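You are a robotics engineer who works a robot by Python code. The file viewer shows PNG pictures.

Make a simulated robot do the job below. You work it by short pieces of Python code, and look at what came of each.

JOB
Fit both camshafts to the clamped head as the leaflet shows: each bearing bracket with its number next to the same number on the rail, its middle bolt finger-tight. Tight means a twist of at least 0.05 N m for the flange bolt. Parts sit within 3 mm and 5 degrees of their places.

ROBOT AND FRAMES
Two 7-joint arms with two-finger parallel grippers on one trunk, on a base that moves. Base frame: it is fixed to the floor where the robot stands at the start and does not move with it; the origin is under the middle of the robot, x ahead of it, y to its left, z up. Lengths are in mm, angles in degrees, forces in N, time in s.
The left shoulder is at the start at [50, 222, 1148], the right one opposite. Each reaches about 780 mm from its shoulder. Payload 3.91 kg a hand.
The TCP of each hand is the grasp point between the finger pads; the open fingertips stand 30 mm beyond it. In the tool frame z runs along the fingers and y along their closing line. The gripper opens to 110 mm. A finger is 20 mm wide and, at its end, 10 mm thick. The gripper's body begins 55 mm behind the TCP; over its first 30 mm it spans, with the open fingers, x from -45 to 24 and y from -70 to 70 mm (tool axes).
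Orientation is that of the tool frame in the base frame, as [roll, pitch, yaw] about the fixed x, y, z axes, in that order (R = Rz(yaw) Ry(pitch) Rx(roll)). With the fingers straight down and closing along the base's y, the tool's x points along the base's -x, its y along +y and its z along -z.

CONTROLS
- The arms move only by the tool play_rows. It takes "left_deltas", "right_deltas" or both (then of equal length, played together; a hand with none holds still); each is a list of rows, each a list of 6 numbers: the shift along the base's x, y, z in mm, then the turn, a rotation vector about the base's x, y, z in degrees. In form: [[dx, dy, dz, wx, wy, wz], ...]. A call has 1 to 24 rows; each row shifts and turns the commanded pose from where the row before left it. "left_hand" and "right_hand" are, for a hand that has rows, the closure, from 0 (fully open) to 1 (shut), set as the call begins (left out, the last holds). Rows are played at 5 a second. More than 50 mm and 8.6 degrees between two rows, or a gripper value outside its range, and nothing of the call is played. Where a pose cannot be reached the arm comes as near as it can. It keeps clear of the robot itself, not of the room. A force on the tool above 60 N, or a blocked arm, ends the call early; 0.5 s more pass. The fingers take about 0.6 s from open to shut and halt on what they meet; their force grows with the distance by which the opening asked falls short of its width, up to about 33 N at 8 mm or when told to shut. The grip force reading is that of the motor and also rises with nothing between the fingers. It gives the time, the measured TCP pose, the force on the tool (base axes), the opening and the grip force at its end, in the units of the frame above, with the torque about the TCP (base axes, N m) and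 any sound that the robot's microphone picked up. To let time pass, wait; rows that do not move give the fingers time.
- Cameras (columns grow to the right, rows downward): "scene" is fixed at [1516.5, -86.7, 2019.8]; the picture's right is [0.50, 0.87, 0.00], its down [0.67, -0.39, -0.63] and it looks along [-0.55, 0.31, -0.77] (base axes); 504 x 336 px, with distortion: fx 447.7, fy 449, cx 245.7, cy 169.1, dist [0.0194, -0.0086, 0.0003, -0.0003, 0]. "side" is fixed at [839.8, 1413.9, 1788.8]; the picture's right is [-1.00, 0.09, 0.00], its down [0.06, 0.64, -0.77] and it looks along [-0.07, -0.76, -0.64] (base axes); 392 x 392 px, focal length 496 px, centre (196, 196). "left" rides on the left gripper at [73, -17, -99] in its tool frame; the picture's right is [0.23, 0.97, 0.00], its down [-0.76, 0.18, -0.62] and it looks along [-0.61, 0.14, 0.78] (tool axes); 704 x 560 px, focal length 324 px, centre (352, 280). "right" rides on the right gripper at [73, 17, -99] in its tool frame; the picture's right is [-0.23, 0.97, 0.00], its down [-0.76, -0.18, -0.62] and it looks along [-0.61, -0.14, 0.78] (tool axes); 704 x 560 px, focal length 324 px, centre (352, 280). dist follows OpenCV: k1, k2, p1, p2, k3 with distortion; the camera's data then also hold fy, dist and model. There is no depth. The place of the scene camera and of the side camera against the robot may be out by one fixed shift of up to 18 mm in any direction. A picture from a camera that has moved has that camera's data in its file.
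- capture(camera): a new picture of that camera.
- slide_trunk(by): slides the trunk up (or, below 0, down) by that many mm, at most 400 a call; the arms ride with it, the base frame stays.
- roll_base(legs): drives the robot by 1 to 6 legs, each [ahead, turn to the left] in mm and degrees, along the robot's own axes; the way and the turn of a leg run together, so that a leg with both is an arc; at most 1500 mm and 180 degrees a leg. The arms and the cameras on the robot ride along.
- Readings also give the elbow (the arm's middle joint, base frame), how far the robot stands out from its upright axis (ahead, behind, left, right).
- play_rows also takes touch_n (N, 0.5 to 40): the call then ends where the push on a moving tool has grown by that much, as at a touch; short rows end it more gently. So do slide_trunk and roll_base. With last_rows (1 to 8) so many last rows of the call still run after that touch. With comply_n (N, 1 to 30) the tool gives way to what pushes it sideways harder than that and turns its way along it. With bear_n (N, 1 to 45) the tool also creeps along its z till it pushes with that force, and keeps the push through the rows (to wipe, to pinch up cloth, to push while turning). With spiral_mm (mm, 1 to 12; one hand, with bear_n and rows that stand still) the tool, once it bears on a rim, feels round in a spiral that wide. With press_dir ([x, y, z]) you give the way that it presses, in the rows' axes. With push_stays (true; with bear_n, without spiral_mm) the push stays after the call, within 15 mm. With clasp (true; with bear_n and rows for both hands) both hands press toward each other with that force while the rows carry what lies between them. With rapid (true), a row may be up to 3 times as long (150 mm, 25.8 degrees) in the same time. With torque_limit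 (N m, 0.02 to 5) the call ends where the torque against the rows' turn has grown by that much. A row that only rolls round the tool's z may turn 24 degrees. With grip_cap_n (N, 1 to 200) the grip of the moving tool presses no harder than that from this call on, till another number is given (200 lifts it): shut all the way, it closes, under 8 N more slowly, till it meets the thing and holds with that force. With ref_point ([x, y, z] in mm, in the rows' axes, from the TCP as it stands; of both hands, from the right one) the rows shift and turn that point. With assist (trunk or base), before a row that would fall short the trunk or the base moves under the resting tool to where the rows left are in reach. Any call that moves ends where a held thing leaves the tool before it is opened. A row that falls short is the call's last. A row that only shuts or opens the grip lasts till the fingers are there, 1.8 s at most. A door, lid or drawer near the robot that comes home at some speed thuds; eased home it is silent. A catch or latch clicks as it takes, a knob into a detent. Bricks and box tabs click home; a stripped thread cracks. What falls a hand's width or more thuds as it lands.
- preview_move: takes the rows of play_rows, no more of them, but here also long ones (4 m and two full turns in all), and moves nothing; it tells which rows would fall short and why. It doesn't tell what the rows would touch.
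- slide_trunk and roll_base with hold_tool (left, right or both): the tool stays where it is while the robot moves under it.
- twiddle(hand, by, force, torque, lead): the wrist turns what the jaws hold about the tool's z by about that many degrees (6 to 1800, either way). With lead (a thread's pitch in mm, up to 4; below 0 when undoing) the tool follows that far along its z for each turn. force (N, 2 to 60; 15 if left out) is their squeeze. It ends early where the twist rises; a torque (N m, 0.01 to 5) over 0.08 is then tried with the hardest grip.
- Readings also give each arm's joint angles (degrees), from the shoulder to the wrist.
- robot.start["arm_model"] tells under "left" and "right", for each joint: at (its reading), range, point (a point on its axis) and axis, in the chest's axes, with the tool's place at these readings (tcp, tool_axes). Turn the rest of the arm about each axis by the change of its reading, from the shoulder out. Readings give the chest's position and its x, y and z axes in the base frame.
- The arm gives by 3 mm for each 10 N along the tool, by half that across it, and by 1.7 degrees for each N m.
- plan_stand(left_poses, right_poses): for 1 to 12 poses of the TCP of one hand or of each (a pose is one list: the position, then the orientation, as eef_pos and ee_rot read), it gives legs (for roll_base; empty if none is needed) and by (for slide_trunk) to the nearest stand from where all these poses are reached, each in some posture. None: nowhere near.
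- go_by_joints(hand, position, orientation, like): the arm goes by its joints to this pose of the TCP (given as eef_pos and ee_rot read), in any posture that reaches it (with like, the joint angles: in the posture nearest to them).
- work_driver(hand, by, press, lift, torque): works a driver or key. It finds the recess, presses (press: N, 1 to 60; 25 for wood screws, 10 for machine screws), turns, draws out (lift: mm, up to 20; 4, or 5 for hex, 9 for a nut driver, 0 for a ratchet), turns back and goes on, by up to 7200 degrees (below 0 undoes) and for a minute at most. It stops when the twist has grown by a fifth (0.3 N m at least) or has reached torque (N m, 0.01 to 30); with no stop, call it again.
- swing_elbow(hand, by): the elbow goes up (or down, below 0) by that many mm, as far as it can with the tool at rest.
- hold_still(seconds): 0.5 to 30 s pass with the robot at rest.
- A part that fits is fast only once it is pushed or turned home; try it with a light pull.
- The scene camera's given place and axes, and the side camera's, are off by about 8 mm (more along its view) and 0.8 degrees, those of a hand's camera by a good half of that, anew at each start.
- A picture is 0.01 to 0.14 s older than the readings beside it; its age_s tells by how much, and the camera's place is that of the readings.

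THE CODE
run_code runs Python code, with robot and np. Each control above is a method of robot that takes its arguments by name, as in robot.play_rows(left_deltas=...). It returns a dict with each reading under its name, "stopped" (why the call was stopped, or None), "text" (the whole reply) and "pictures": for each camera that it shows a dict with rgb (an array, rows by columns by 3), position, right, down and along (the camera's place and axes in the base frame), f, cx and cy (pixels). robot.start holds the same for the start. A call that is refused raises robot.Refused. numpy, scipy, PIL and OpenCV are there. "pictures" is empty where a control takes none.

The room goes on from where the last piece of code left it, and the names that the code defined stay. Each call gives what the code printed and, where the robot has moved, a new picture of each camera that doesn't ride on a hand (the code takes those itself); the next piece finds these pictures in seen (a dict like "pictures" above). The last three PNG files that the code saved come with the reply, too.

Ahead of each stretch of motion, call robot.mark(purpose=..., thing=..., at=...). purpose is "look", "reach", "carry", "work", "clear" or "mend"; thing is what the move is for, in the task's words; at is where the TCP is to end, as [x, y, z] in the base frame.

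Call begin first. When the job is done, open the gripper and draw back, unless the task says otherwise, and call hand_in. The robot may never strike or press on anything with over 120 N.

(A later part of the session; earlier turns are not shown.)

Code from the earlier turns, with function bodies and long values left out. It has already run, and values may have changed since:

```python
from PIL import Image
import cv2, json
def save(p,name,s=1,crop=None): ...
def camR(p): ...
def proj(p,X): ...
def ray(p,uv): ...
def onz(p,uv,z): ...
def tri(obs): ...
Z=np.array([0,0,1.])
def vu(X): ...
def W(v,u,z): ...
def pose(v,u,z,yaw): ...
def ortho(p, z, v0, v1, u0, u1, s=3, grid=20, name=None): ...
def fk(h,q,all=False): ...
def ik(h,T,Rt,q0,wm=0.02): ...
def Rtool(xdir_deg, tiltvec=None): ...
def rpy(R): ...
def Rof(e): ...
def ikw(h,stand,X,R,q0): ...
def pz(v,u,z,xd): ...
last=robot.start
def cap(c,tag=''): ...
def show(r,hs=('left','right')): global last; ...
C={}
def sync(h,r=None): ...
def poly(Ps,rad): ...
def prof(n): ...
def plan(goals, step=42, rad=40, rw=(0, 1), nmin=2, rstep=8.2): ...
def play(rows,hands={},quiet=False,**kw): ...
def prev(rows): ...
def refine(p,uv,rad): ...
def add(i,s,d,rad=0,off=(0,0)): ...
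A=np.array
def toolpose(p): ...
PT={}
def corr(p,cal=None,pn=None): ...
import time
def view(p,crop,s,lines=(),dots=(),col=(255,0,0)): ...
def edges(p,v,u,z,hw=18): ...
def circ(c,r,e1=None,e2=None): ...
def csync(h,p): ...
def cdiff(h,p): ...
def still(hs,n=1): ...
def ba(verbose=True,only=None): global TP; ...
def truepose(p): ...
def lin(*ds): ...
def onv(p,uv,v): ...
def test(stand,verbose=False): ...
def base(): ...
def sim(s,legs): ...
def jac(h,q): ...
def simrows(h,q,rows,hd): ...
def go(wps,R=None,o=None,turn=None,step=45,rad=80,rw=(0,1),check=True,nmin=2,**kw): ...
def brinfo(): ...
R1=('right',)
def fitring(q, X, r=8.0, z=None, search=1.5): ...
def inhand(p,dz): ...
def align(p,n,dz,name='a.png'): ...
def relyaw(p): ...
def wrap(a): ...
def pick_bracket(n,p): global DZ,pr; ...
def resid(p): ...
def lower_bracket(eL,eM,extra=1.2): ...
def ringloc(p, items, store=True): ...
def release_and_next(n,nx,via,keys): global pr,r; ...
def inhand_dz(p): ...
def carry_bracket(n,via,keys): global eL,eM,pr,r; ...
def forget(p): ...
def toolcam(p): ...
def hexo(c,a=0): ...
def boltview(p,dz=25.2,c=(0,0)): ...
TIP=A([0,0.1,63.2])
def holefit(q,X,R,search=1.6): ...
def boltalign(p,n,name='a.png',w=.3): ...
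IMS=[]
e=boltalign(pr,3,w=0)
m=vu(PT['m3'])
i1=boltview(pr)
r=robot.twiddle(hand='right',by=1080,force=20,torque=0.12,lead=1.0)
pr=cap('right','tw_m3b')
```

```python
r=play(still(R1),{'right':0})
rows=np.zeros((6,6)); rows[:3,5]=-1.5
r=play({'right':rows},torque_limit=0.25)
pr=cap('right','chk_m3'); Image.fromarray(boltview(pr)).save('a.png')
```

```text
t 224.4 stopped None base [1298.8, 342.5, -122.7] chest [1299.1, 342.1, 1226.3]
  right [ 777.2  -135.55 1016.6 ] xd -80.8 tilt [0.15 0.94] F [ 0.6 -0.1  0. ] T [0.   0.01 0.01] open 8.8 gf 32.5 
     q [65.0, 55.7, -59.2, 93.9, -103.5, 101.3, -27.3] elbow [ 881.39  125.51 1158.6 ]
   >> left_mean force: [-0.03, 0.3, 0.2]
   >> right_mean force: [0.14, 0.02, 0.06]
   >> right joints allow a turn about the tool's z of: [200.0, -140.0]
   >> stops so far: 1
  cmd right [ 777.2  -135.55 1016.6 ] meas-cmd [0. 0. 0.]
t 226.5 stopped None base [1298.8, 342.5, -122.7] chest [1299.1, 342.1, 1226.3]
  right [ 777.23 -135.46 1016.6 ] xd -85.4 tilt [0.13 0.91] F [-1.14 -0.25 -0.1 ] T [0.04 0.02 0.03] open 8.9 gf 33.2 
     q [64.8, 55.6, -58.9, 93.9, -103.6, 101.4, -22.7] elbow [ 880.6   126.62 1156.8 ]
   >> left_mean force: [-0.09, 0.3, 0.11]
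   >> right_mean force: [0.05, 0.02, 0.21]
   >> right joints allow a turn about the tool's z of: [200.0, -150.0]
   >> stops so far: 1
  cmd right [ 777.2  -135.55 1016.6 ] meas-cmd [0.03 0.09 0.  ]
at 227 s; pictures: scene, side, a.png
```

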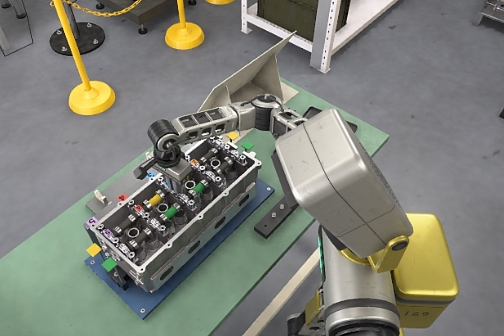

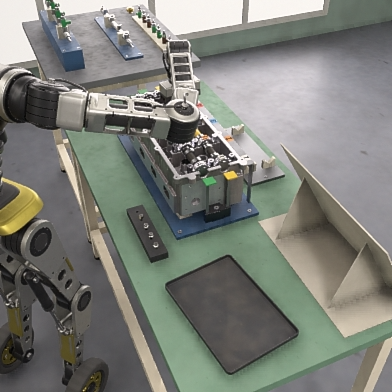

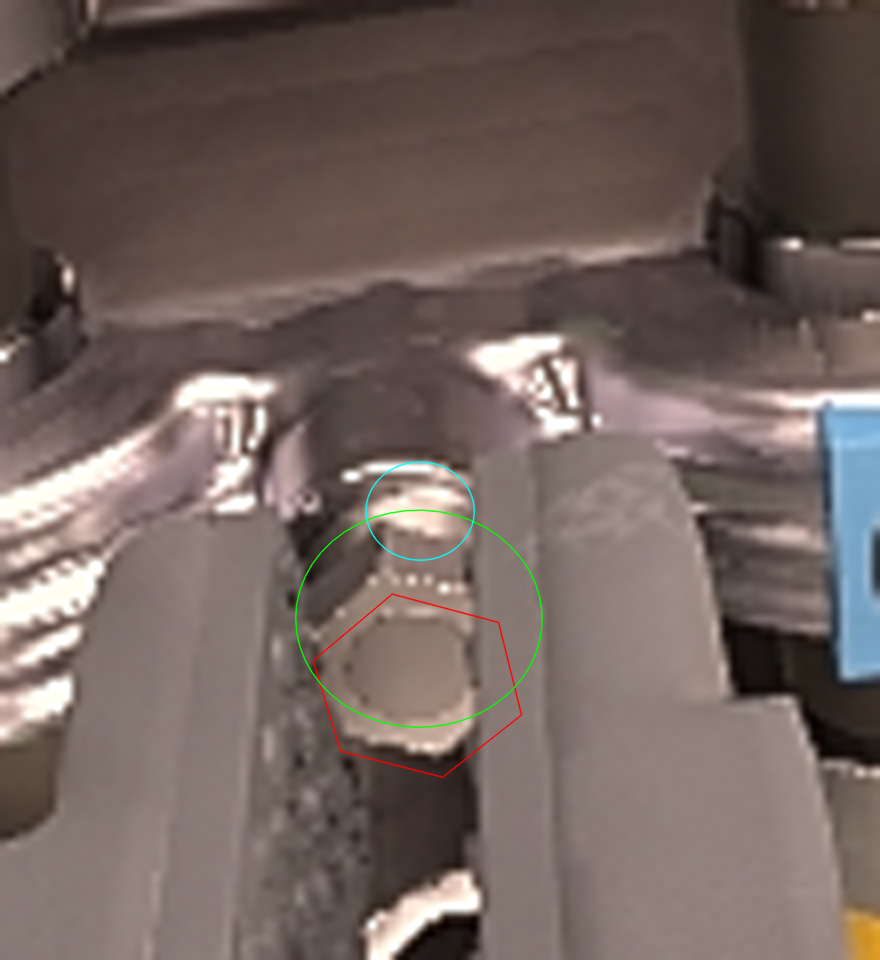

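```python
rows=np.zeros((6,6)); rows[:4,5]=-2.5
r=play({'right':rows},torque_limit=0.25)
i1=boltview(pr); pr=cap('right','chk_m3'); Image.fromarray(np.hstack([i1,boltview(pr)])).save('a.png')
```

```text
t 228.6 stopped None base [1298.8, 342.5, -122.7] chest [1299.2, 342.2, 1226.2]
  right [ 777.57 -135.68 1016.6 ] xd -95.2 tilt [0.18 0.89] F [ 0.41 -0.35 -0.2 ] T [-0.01  0.06  0.18] open 8.9 gf 33.2 
     q [64.4, 55.4, -58.3, 93.9, -103.9, 101.7, -12.9] elbow [ 883.84  122.78 1157.9 ]
   >> left_mean force: [0.31, -0.05, -0.02]
   >> right_mean force: [0.53, 0.49, -0.17]
   >> right joints allow a turn about the tool's z of: [190.0, -160.0]
   >> stops so far: 1
  cmd right [ 777.2  -135.55 1016.6 ] meas-cmd [ 0.38 -0.13  0.  ]
at 229 s; pictures: scene, side, a.png
```

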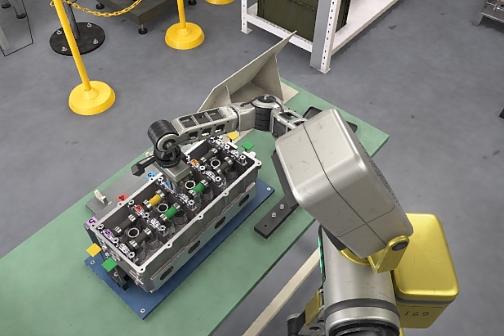

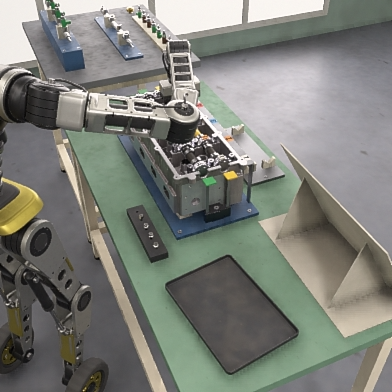

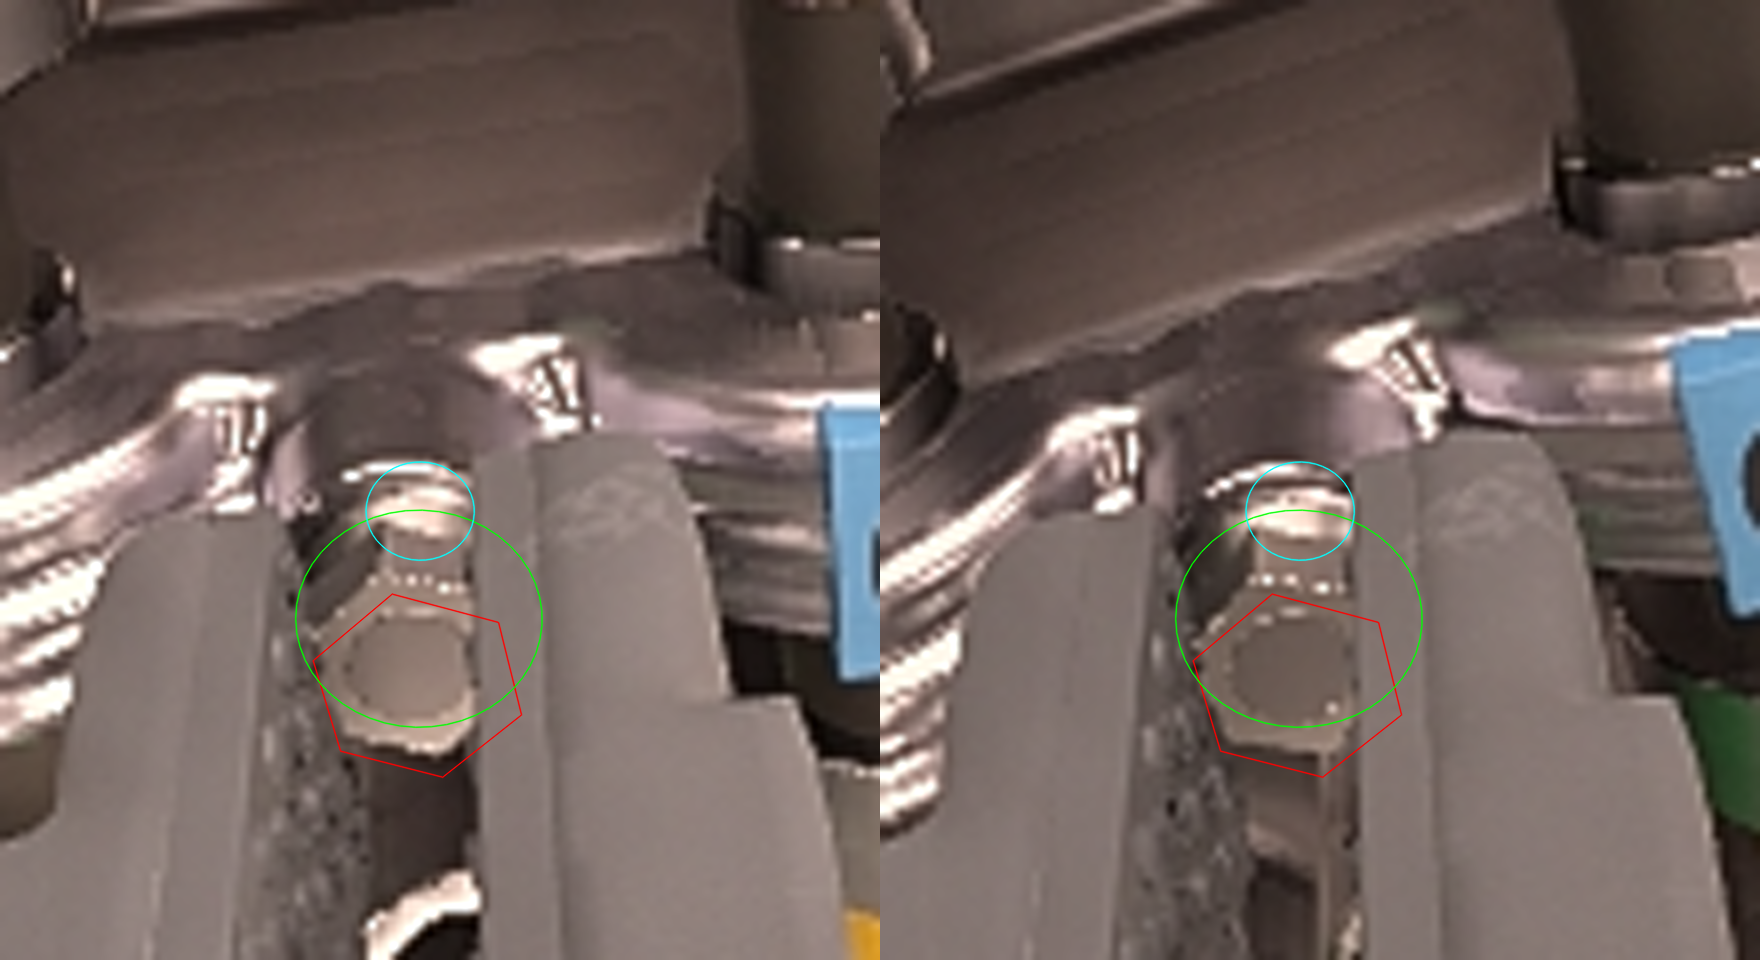

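```python
def to_bolt(i,n,via=None):
    global pr,r
    c=vu(C['right'][0]); b=vu(PT['B%d'%i])
    robot.mark(purpose='reach',thing='flange bolt',at=list(W(b[0],b[1],b[2]+25)))
    uu=b[1]+np.clip((c[1]-b[1])*.2,-35,35)
    r=go([(c[0],c[1],1046),(908,uu,1040),(935,b[1],965),(b[0],b[1],890),(b[0],b[1],880)],Rtool(-60),rad=35,rw=(.08,.8),step=42)
    pr=cap('right','pre_b%d'%i); cdiff('right',pr)
robot.mark(purpose='clear',thing='middle bolt of bracket 3',at=list(W(777,-135,1046)))
r=play(still(R1),{'right':22})
p1=cap('right','done_m3'); i1=boltview(p1); ringloc(p1,['K3E','K3L','rF3','rN3'],False); C['right'][0]=(C['right'][0]+2*truepose(p1)[0])/3
to_bolt(4,4)
Image.fromarray(np.hstack([i1,boltview(pr,41)])).save('a.png'); save(pr['rgb'][:420],'right.png',2.4)
```

```text
t 229.2 stopped None base [1298.8, 342.5, -122.7] chest [1299.1, 342.1, 1226.3]
  right [ 777.48 -135.65 1016.6 ] xd -95.7 tilt [0.09 0.9 ] F [ 0.73 -0.04 -1.  ] T [-0.02 -0.03 -0.01] open 22.0 gf 0.1 
     q [64.4, 55.5, -58.3, 93.9, -103.9, 101.7, -12.3] elbow [ 883.84  122.78 1157.9 ]
   >> left_mean force: [0.24, -0.06, 0.12]
   >> right_mean force: [0.49, 0.29, 0.19]
   >> right joints allow a turn about the tool's z of: [190.0, -160.0]
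   >> stops so far: 1
  cmd right [ 777.2  -135.55 1016.6 ] meas-cmd [ 0.28 -0.1   0.  ]
  ringloc 83 [ 776.19 -134.85 1015.75] {'K3E': [-1.0, -0.0], 'K3L': [-0.2, 0.8], 'rF3': [0.5, -0.3], 'rN3': [0.3, -0.4]}
12 rows: every row is in reach
t 232.0 stopped None base [1298.8, 342.5, -122.7] chest [1299.3, 342.9, 1225.4]
  right [981.42  60.27 879.8 ] xd -60.3 tilt [ 0.05 -0.09] F [0.57 0.44 0.2 ] T [ 0.01 -0.03  0.01] open 22.0 gf 0.1 
     q [35.6, 98.7, -85.5, 139.6, -127.4, 54.2, -27.4] elbow [ 985.21  288.16 1249.3 ]
   >> right joints allow a turn about the tool's z of: [200.0, -140.0]
   >> stops so far: 1
  cmd right [981.53  61.54 880.  ] meas-cmd [-0.1  -1.27 -0.2 ]
  campose right [980.44  61.26 879.04] cam-cmd [-1.08 -0.29 -0.96] [-0.14 -0.24 -0.32]
at 232 s; pictures: scene, side, a.png, right.png
```

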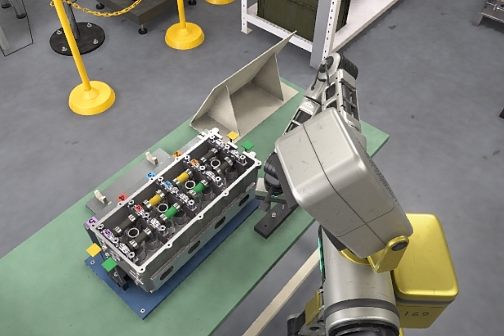

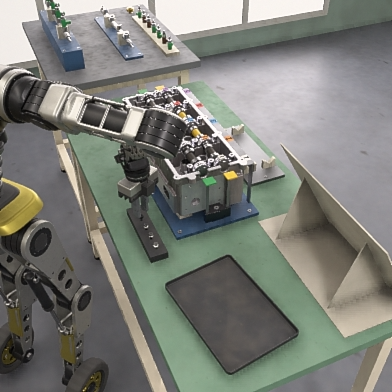

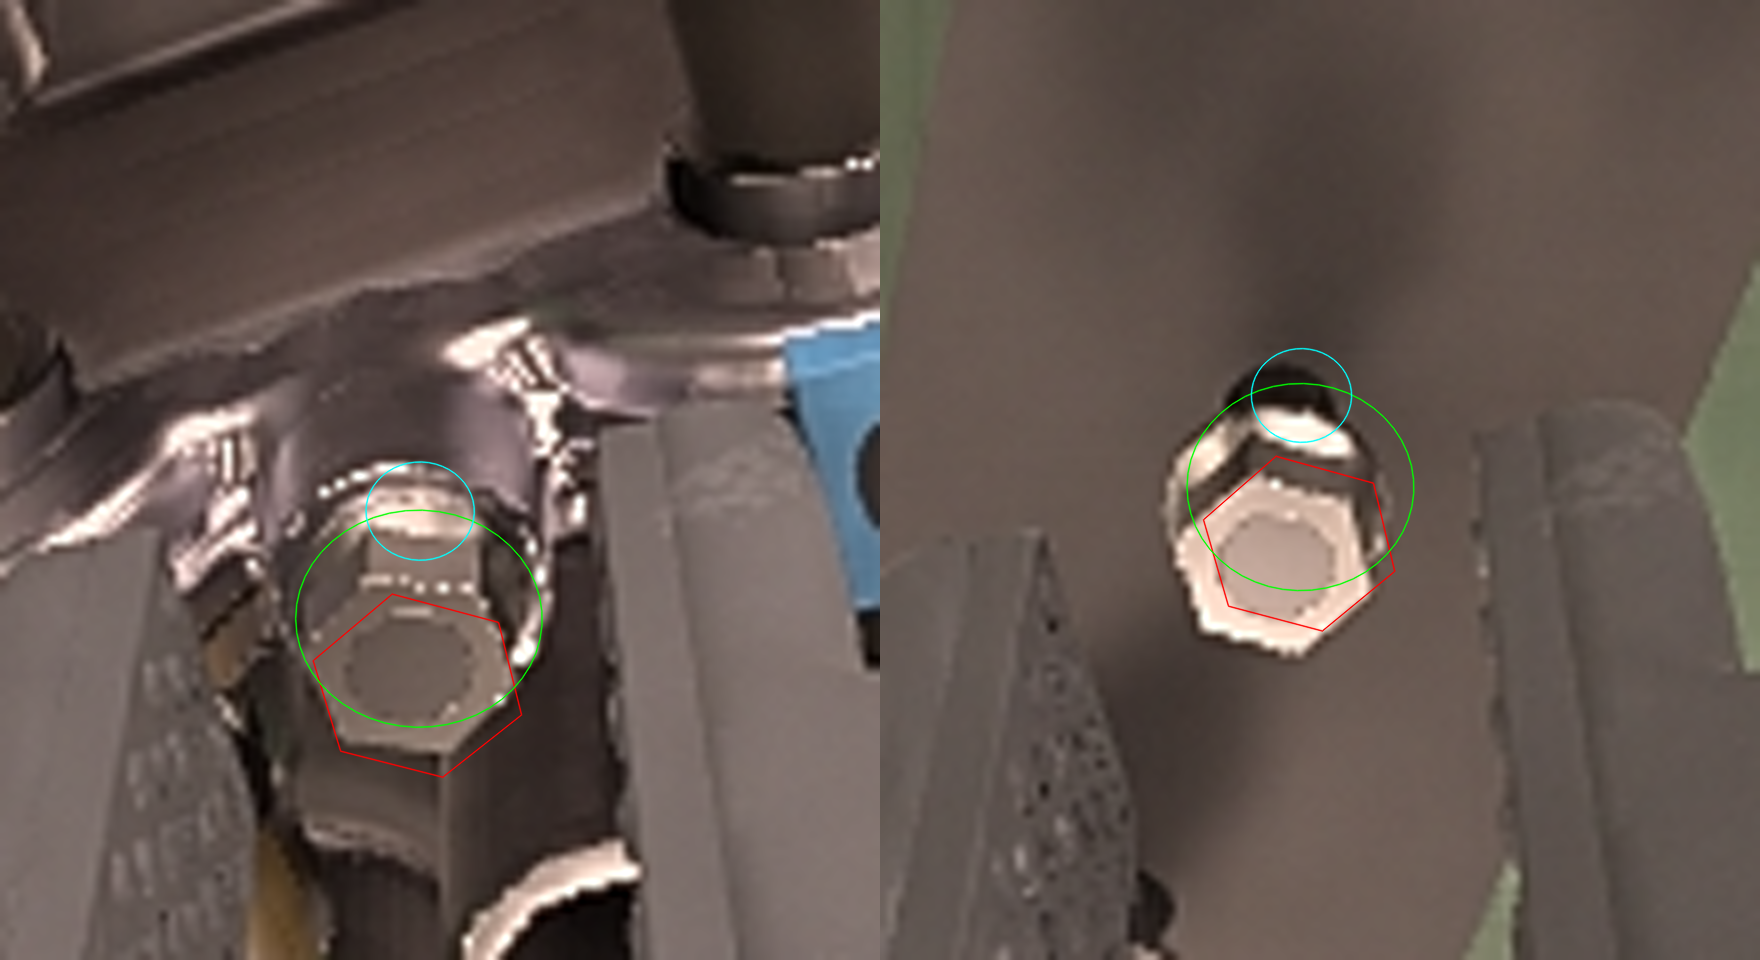

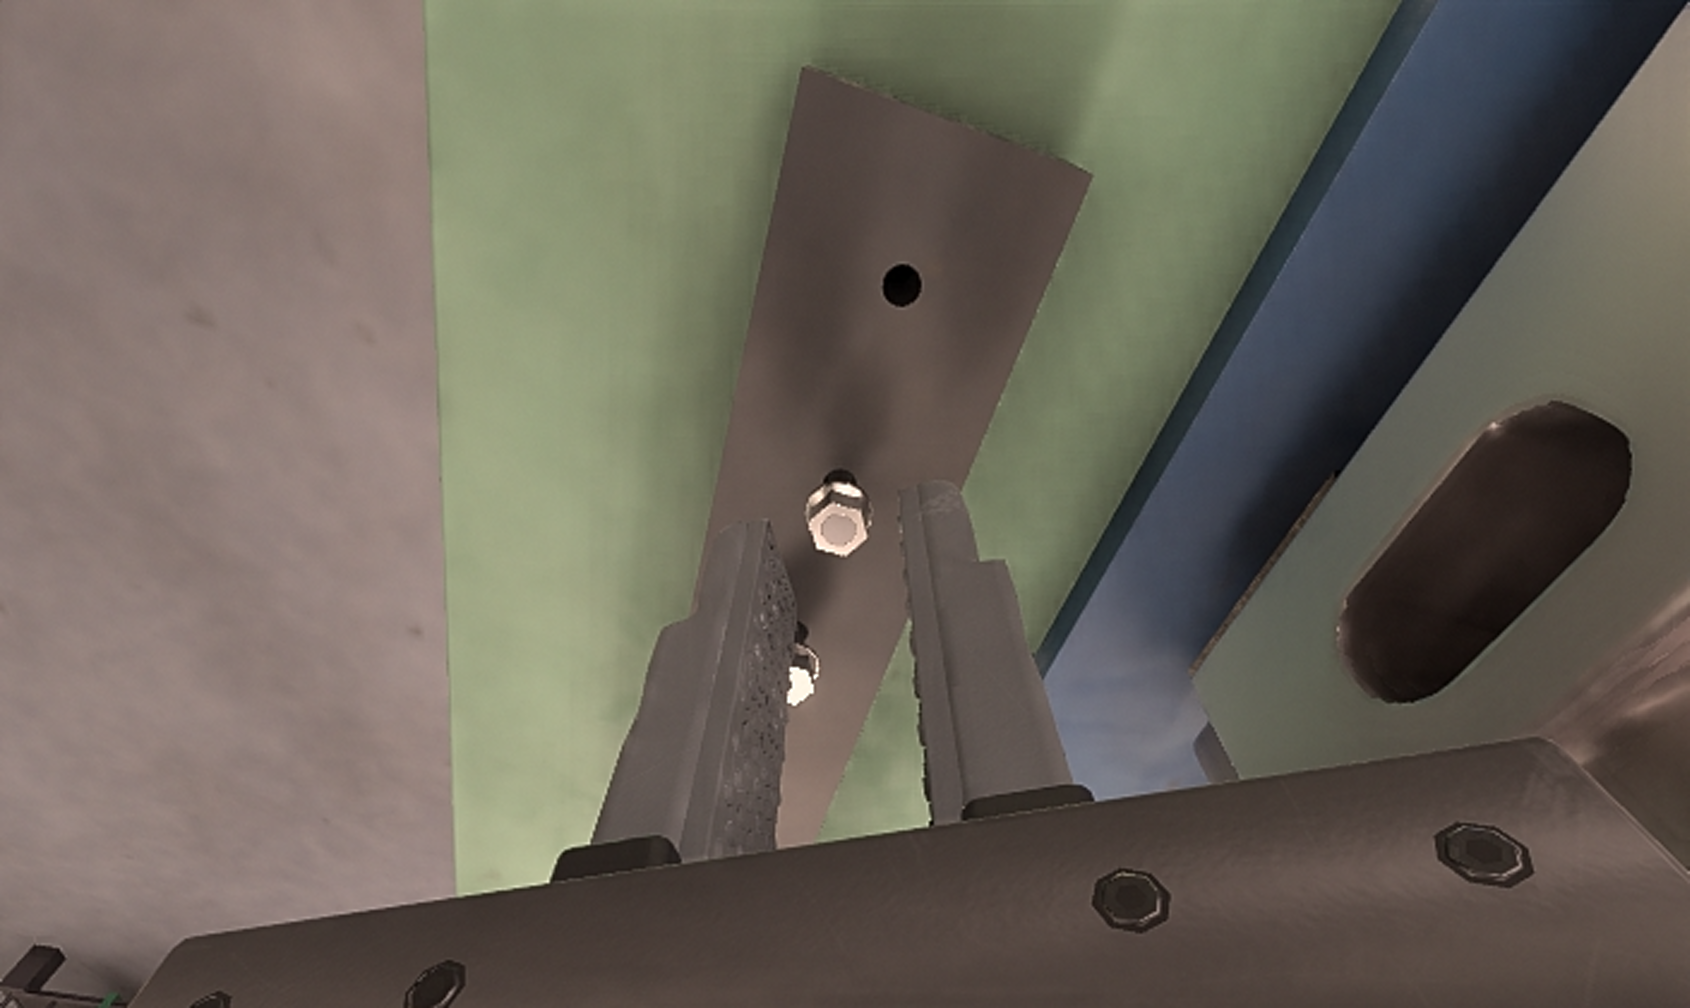

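```python
def headpx(p,dz):
    # centre of the bright hexagon top near the tool's axis
    q=toolcam(p); g=p['rgb'].astype(np.float32).mean(2)
    t=np.linspace(0,6,61)[:-1]; H=hexo([0,0,0]); Pn=A([H[int(a)]+(H[int(a)+1]-H[int(a)])*(a%1) for a in t])
    def samp(c,s):
        uv=proj(q,c+s*Pn)-.5; return cv2.remap(g,uv[:,:1].astype(np.float32),uv[:,1:].astype(np.float32),cv2.INTER_LINEAR)[:,0]
    cs=[A([a,b,dz]) for a in np.arange(-4,4.01,.2) for b in np.arange(-4,4.01,.2)]
    return cs[int(np.argmax([np.mean(samp(c,.88)-samp(c,1.14)) for c in cs]))]
def pick_bolt(i):
    global pr,r
    T,R=toolpose(pr); z=(T[2]+last['right_eef_pos'][2]-.6)/2; dz=z-PT['B%d'%i][2]; c=headpx(pr,dz); d=vu(R@(c-[0,0,25.1])); off=vu((T+last['right_eef_pos'])/2-C['right'][0])-[0,0,.3]
    print('  head in tool',c,'move',d,'off',off); assert np.abs(c[:2]).max()<3.8
    r=go([vu(C['right'][0])+d+.4*off*[1,1,0]+[0,0,.5*(off[2]-1.2)]],step=7,check=False)
    p0=cap('right','at_b%d'%i); cdiff('right',p0); c=headpx(p0,25.1); print('  head in tool',c)
    ok=np.abs(c[:2]).max()<1.15
    if ok: r=play(still(R1),{'right':0})
    pr=cap('right','grip_b%d'%i); Image.fromarray(np.hstack([boltview(p0),boltview(pr)])).save('b.png')
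    return ok and 8.3<r['right_opening']<10
def carry_bolt(n,keys):
    global pr,r,e
    c=vu(C['right'][0]); m=vu((PT['K%dM'%n]+PT['m%d'%n])/2)
    robot.mark(purpose='carry',thing='flange bolt',at=list(W(m[0],m[1],1020)))
    uu=c[1]+np.clip((m[1]-c[1])*.15,-35,35)
    a=lin((0,0,4),(0,0,9),(0,0,14)); C0=C['right'][0].copy(); C['right'][0]=C0+27*Z
    b=plan({'right':([(938,c[1],960),(912,uu,1068),(m[0],m[1],1068),(m[0],m[1],1056)],Rtool(-60))},step=40,rad=40)['right']; C['right'][0]=C0
    rows={'right':np.vstack([a,b,lin((0,0,-4),(0,0,-3))])}
    assert 'every row is in reach' in prev(rows)['text']
    r=play(rows); time.sleep(.4)
    pr=cap('right','over_m%d'%n); ringloc(pr,keys); IMS.clear(); e=boltalign(pr,n,w=0); save(pr['rgb'][:400],'right.png',2)
if pick_bolt(4): carry_bolt(4,['K4E','rF4','rN4','K3E','rF3'])
```

```text
head in tool [-0.2  -1.6  39.45] move [  1.35   0.93 -14.35] off [-0.59 -0.78 -0.88]
t 233.2 stopped None base [1298.8, 342.5, -122.7] chest [1299.4, 342.8, 1225.4]
  right [981.6   63.28 865.4 ] xd -60.3 tilt [ 0.05 -0.09] F [ 0.79 -0.16 -1.  ] T [ 0.01 -0.03  0.01] open 22.0 gf 0.1 
     q [34.3, 96.8, -86.9, 137.7, -130.4, 52.9, -25.7] elbow [ 981.81  284.35 1240.6 ]
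   >> right joints allow a turn about the tool's z of: [200.0, -140.0]
   >> stops so far: 1
  cmd right [982.64  62.16 864.61] meas-cmd [-1.04  1.11  0.79]
  campose right [980.9   63.35 864.73] cam-cmd [-1.74  1.19  0.12] [ 0.04 -0.08 -0.36]
  head in tool [ 0.2  0.6 25.1]
t 233.8 stopped None base [1298.8, 342.5, -122.7] chest [1299.4, 342.8, 1225.4]
  right [981.66  63.15 865.8 ] xd -60.3 tilt [-0.04 -0.14] F [0.19 0.25 1.8 ] T [ 0.03  0.01 -0.02] open 8.9 gf 32.9 
     q [34.3, 96.8, -86.9, 137.8, -130.4, 52.9, -25.7] elbow [ 981.81  284.35 1240.6 ]
   >> left_mean force: [0.0, -0.12, -0.39]
   >> right_mean force: [0.05, 0.0, 0.87]
   >> right joints allow a turn about the tool's z of: [200.0, -140.0]
   >> stops so far: 1
  cmd right [982.64  62.16 864.61] meas-cmd [-0.98  0.98  1.19]
20 rows: every row is in reach
t 238.2 stopped None base [1298.8, 342.5, -122.7] chest [1299.4, 342.8, 1225.4]
  right [ 776.33 -243.51 1050.3 ] xd -60.3 tilt [0. 0.] F [-0.06 -0.19  0.  ] T [ 0.01 -0.04 -0.02] open 8.9 gf 33.0 
     q [79.2, 37.6, -69.3, 76.6, -101.7, 101.6, -44.6] elbow [ 867.1    26.23 1187.1 ]
   >> right joints allow a turn about the tool's z of: [220.0, -120.0]
   >> stops so far: 1
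  cmd right [ 776.19 -243.27 1049.  ] meas-cmd [ 0.14 -0.24  1.3 ]
  ringloc 87 [ 775.31 -243.44 1049.62] {'K4E': [0.1, 0.1], 'rF4': [0.1, 0.2], 'rN4': [0.3, -0.2], 'K3E': [-0.7, -0.3], 'rF3': [0.1, -0.0]}
  tip-aim [-1.3  -0.17  4.49] hole-model [0.1 0.2 0. ] tilt [ 0.07 -0.02] true-cmd [-0.88 -0.17  0.62]
at 238 s; pictures: scene, side, b.png, a.png, right.png
```

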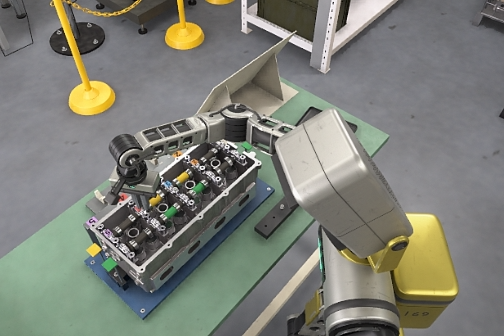

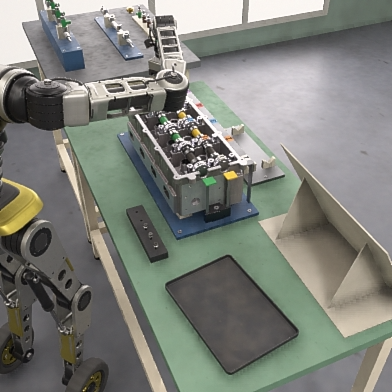

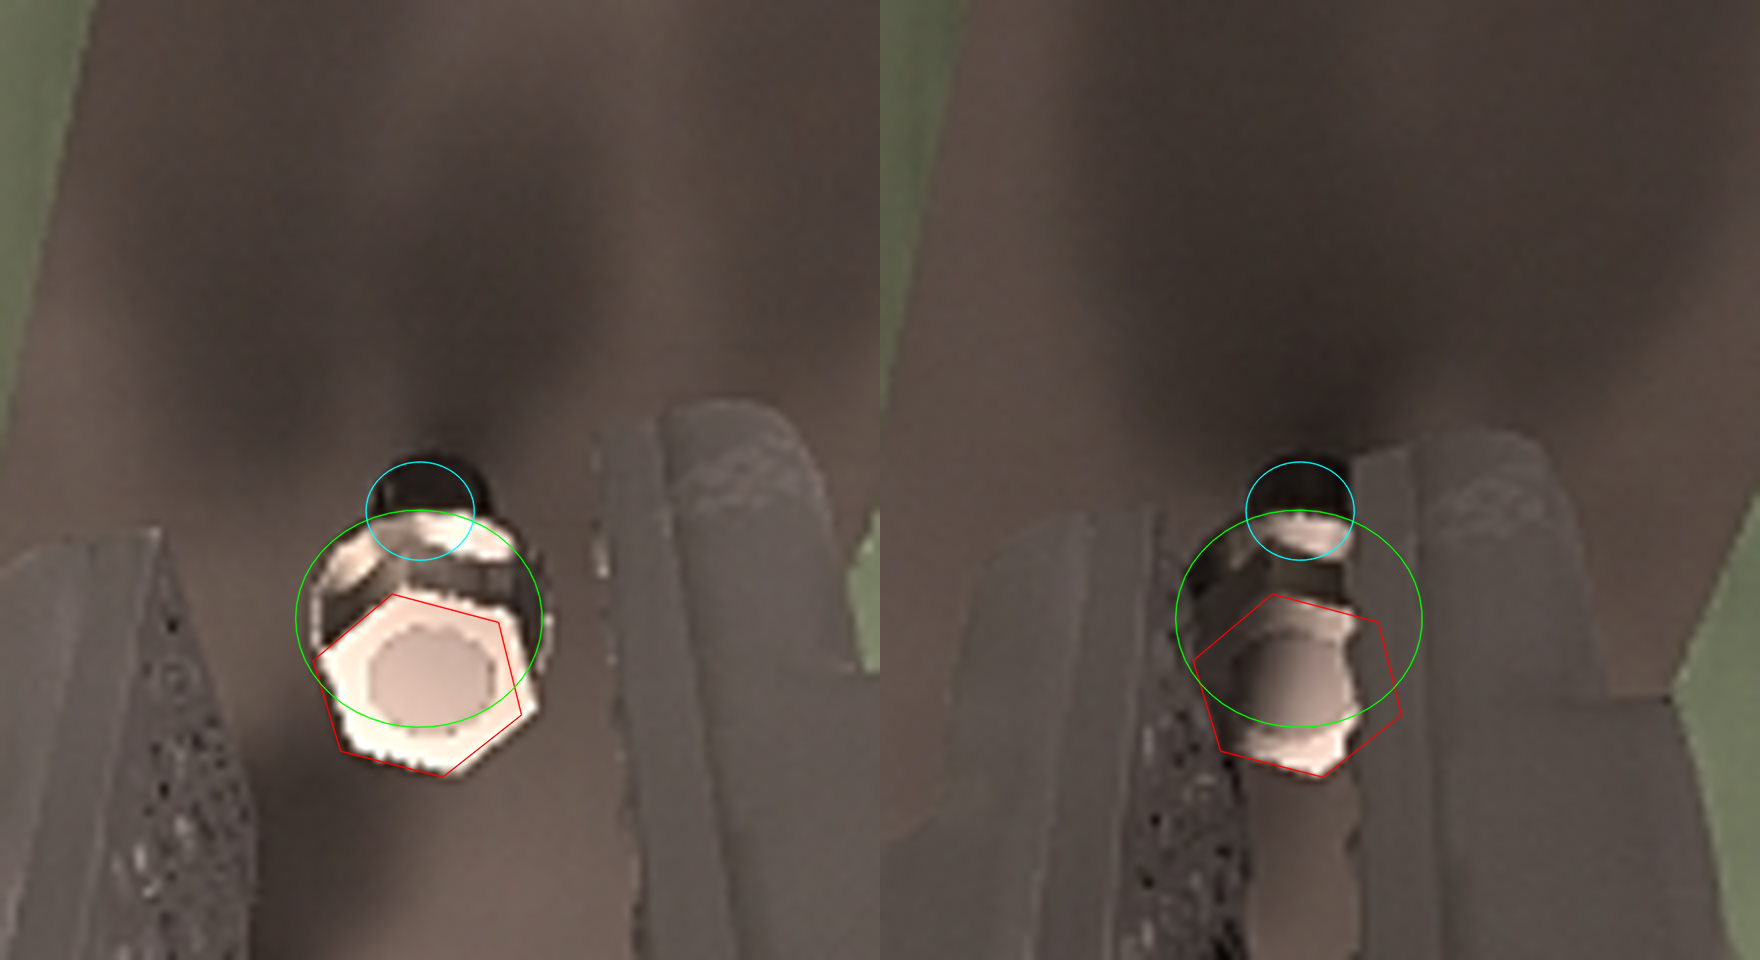

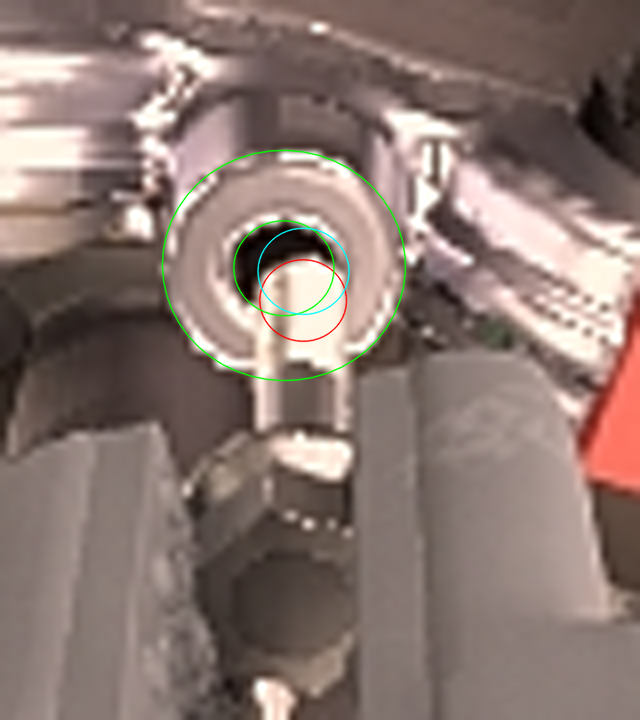

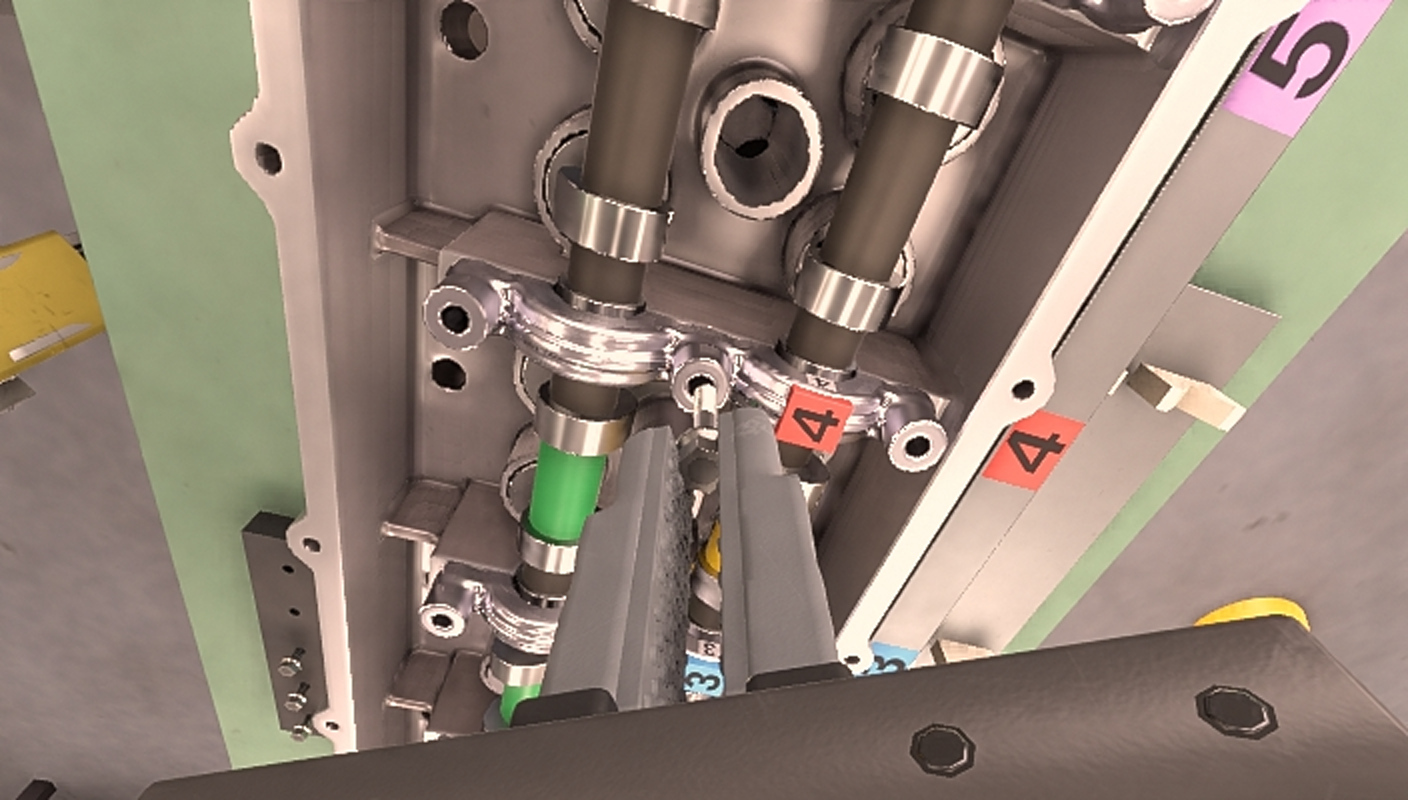

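```python
def tiperr(p,n,dh):
    q=corr(p); T,R=truepose(p); tip=T+R@TIP; H=PT['K%sM'%n]+dh; H[2]=PT['m%s'%n][2]+22; e=vu(tip-H)
    print('  tip-hole',e,'tilt',np.degrees(vu(R[:,2])[:2]),'true-cmd',vu(T-C['right'][0]))
    IMS.append(view(q,(315,160,395,250),8,[circ(tip,2.8),(circ(H,8),(0,255,0)),(circ(H,3.3),(0,255,0)),(circ(tip-e[2]*Z,3),(0,255,255))]))
    Image.fromarray(np.hstack(IMS[-3:])).save('a.png'); return e
def insert_bolt(n,keys,dh):
    global pr,r,e
    r=play({'right':lin((-e[0]*.65,-e[1]*.75,-(e[2]-1.6)*.6),(0,0,-(e[2]-1.6)*.4))}); time.sleep(.4)
    pr=cap('right','near_m%d'%n); ringloc(pr,keys,False); e=tiperr(pr,n,dh)
    if np.hypot(*e[:2])<1.0: feed(n,keys,dh)
def feed(n,keys,dh,g=.55):
    global pr,r,e
    r=play({'right':lin((-e[0]*g,-e[1]*g,-.5),*[(0,0,-1.5)]*3,*[(0,0,-3.5)]*5,*[(0,0,-1.5)]*4)},touch_n=3.5)
    pr=cap('right','in_m%d'%n); ringloc(pr,keys[:3],False); e=tiperr(pr,n,dh)
    if r['stopped']: C['right'][0]=(C['right'][0]+2*truepose(pr)[0])/3
keys=['K4E','rF4','rN4','K3E','rF3']; dh=W(.1,.2,0)
insert_bolt(4,keys,dh)
```

```text
t 239.0 stopped None base [1298.8, 342.5, -122.7] chest [1299.4, 342.8, 1225.3]
  right [ 777.81 -244.12 1048.1 ] xd -60.3 tilt [ 0.05 -0.09] F [ 0.41 -0.35  0.6 ] T [0.01 0.03 0.01] open 8.9 gf 32.8 
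     q [78.9, 37.6, -69.3, 76.8, -101.8, 101.3, -44.5] elbow [ 865.54   24.44 1185.2 ]
   >> right joints allow a turn about the tool's z of: [220.0, -120.0]
   >> stops so far: 1
  cmd right [ 777.03 -243.14 1046.11] meas-cmd [ 0.78 -0.97  1.99]
  ringloc 88 [ 775.9  -243.36 1046.87] {'K4E': [0.1, -0.1], 'rF4': [0.0, 0.2], 'rN4': [0.3, -0.1], 'K3E': [-0.9, -0.1], 'rF3': [0.1, 0.0]}
  tip-hole [-0.65 -0.24  1.74] tilt [ 0.12 -0.15] true-cmd [-1.13 -0.21  0.76]
t 242.0 stopped stopped in row 12 (right hand): the force on the tool changed by as much as was asked; the commanded pose now lies on the row's line, as far along as the tool got base [1298.8, 342.5, -122.7] chest [1299.4, 342.9, 1225.3]
  right [ 776.62 -243.29 1023.6 ] xd -60.4 tilt [ 0.05 -0.09] F [-0.6  0.1  1.2] T [ 0.   -0.02  0.05] open 8.9 gf 33.0 
     q [76.5, 37.8, -70.2, 77.0, -103.0, 98.6, -44.5] elbow [ 871.18   26.43 1175.5 ]
   >> right joints allow a turn about the tool's z of: [220.0, -120.0]
   >> stops so far: 1
   >> stopped in row 12 (right hand): the force on the tool changed by as much as was asked; the commanded pose now lies on the row's line, as far along as the tool got
  cmd right [ 777.39 -243.01 1017.61] meas-cmd [-0.78 -0.28  5.99]
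  ringloc 89 [ 776.51 -243.36 1022.85] {'K4E': [0.0, -0.3], 'rF4': [-0.1, 0.3], 'rN4': [0.2, 0.1]}
  tip-hole [ -0.07  -0.04 -22.27] tilt [0.09 0.03] true-cmd [-0.11 -0.07 -0.75]
at 242 s; pictures: scene, side, a.png
```

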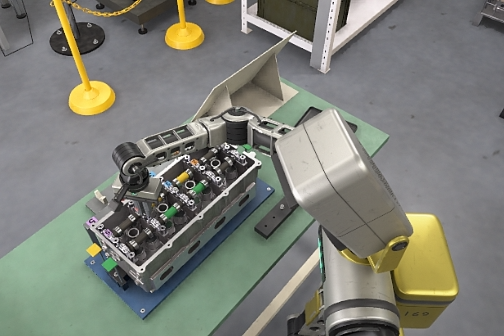

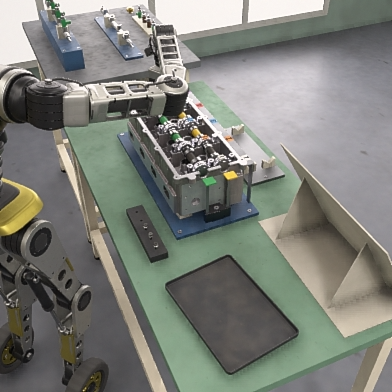

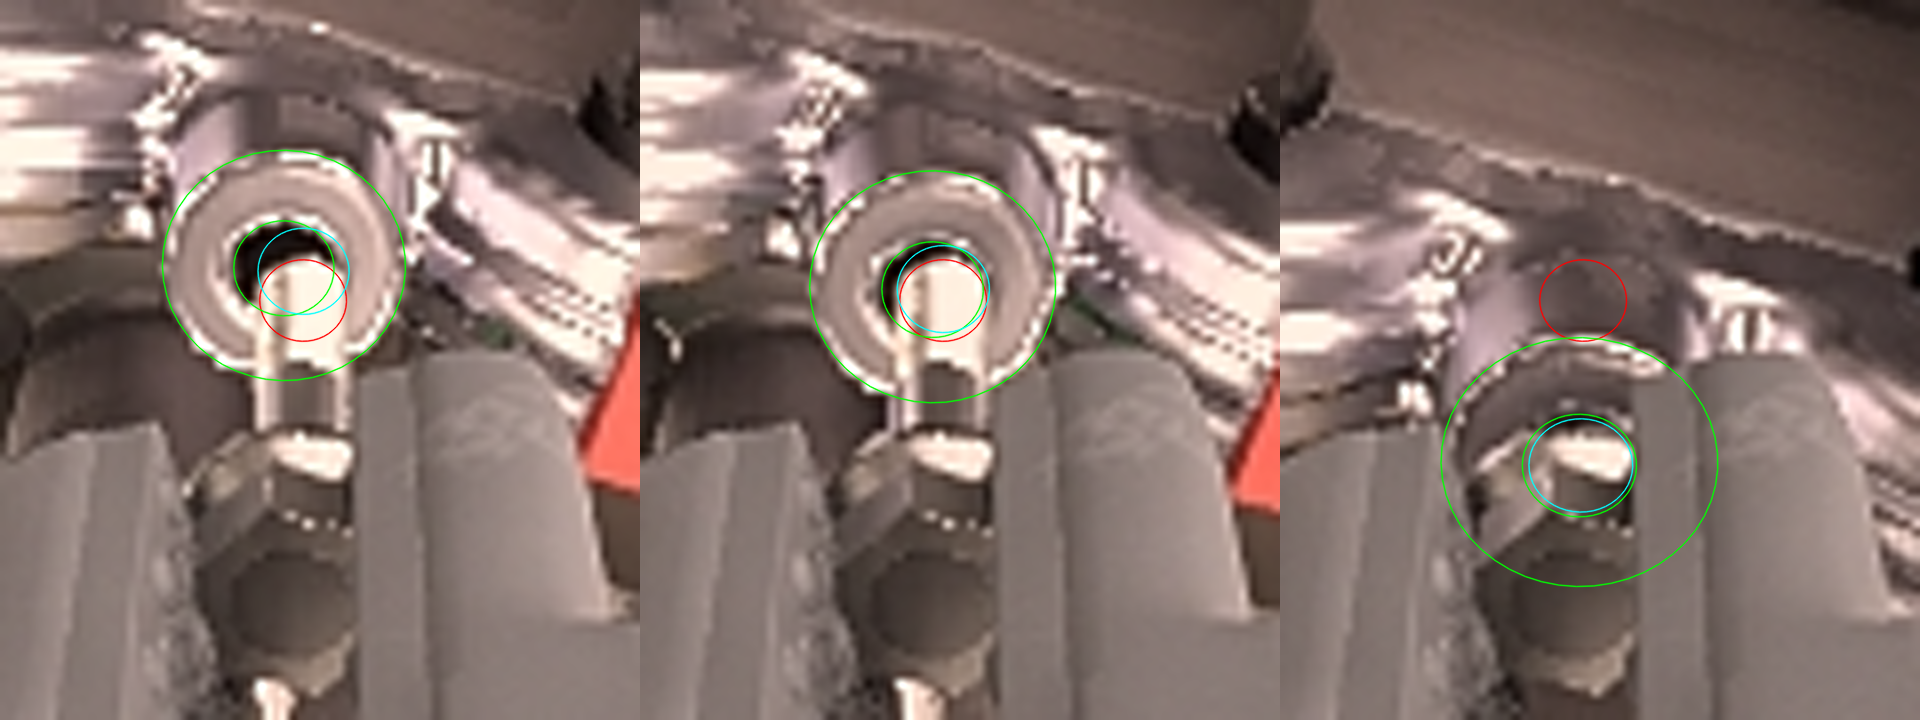

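```python
print(vu(PT['m4']),vu(PT['K4M']))
r=play({'right':lin((-.75,.3,0),(0,0,-.8),(0,0,-1),(0,0,-1),(0,0,-1),(0,0,-.8))},touch_n=3.5)
pr=cap('right','in_m4b'); ringloc(pr,keys[:3],False); e=tiperr(pr,4,dh)
```

```text
[ 775.88 -243.    959.93] [ 776.49 -243.53  982.1 ]
t 243.6 stopped stopped in row 5 (right hand): the force on the tool changed by as much as was asked; the commanded pose now lies on the row's line, as far along as the tool got base [1298.8, 342.5, -122.7] chest [1299.4, 342.8, 1225.3]
  right [ 777.56 -243.29 1020.3 ] xd -60.3 tilt [0. 0.] F [-0.88  1.14 -0.4 ] T [ 0.05 -0.02  0.  ] open 8.9 gf 32.9 
     q [76.3, 37.9, -70.3, 76.8, -103.1, 98.3, -44.8] elbow [ 867.62   28.06 1174.1 ]
   >> right joints allow a turn about the tool's z of: [220.0, -120.0]
   >> stops so far: 1
   >> stopped in row 5 (right hand): the force on the tool changed by as much as was asked; the commanded pose now lies on the row's line, as far along as the tool got
  cmd right [ 775.79 -243.03 1018.5 ] meas-cmd [ 1.77 -0.26  1.8 ]
  ringloc 90 [ 775.73 -242.46 1020.08] {'K4E': [-0.9, -0.4], 'rF4': [0.4, 0.2], 'rN4': [0.3, 0.1]}
  tip-hole [ -0.85   0.78 -25.04] tilt [ 0.09 -0.04] true-cmd [-1.83  0.84 -0.22]
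at 244 s; pictures: scene, side, a.png
```

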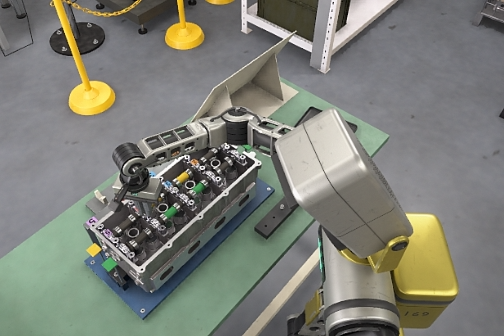

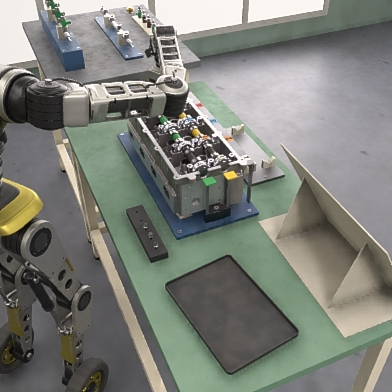

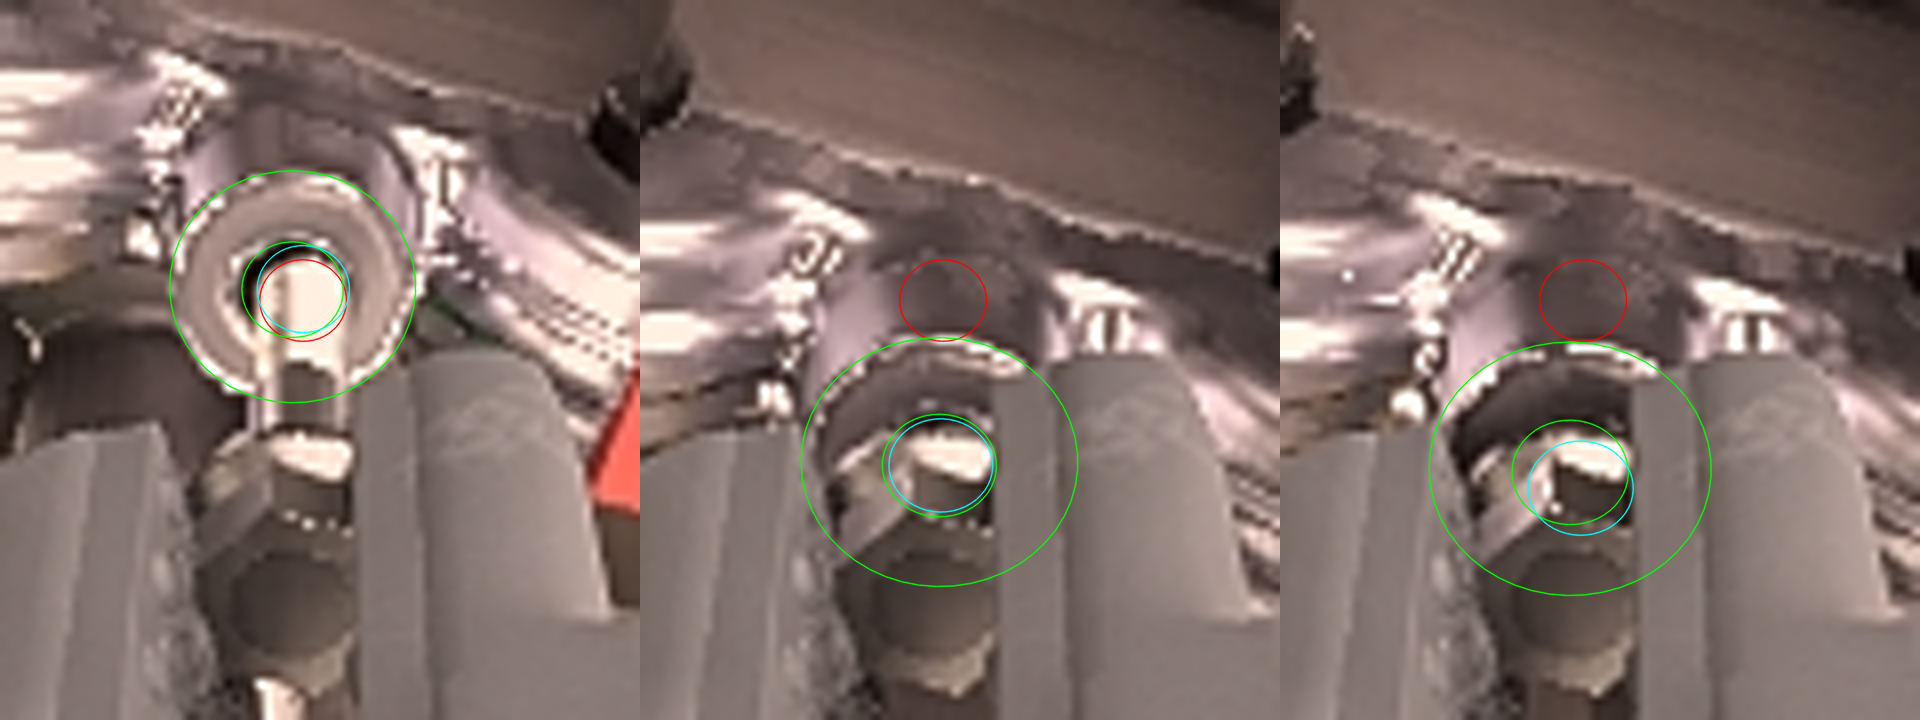

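```python
def run_down(n):
    global r,pr
    m=vu(PT['m%d'%n]); robot.mark(purpose='work',thing='middle bolt of bracket %d'%n,at=list(W(m[0],m[1],1015)))
    r=robot.twiddle(hand='right',by=1800,force=20,torque=0.12,lead=1.0); show(r,R1); sync('right')
    pr=cap('right','tw_m%d'%n); cdiff('right',pr); save(pr['rgb'][:400],'right.png',2); Image.fromarray(boltview(pr)).save('a.png')
run_down(4)
```

```text
t 302.8 stopped None base [1298.8, 342.5, -122.7] chest [1299.4, 342.8, 1225.4]
  right [ 776.49 -243.03 1017.2 ] xd 118.2 tilt [-0.64  0.34] F [ 0.41 -0.03 -0.5 ] T [-0.03  0.02  0.01] open 16.0 gf 0.1 
     q [71.9, 36.6, -64.0, 77.5, -108.5, 101.0, 136.3] elbow [ 870.83   25.39 1156.4 ]
   >> left_mean force: [0.03, 0.14, -0.23]
   >> right_mean force: [0.31, 0.31, -0.13]
   >> stops so far: 1
   >> fingers rolled: 1800.0
   >> strokes: 11
  campose right [ 778.04 -243.3  1014.41] cam-cmd [ 1.55 -0.26 -2.79] [0.01 0.1  0.09]
at 303 s; pictures: scene, side, right.png, a.png
```

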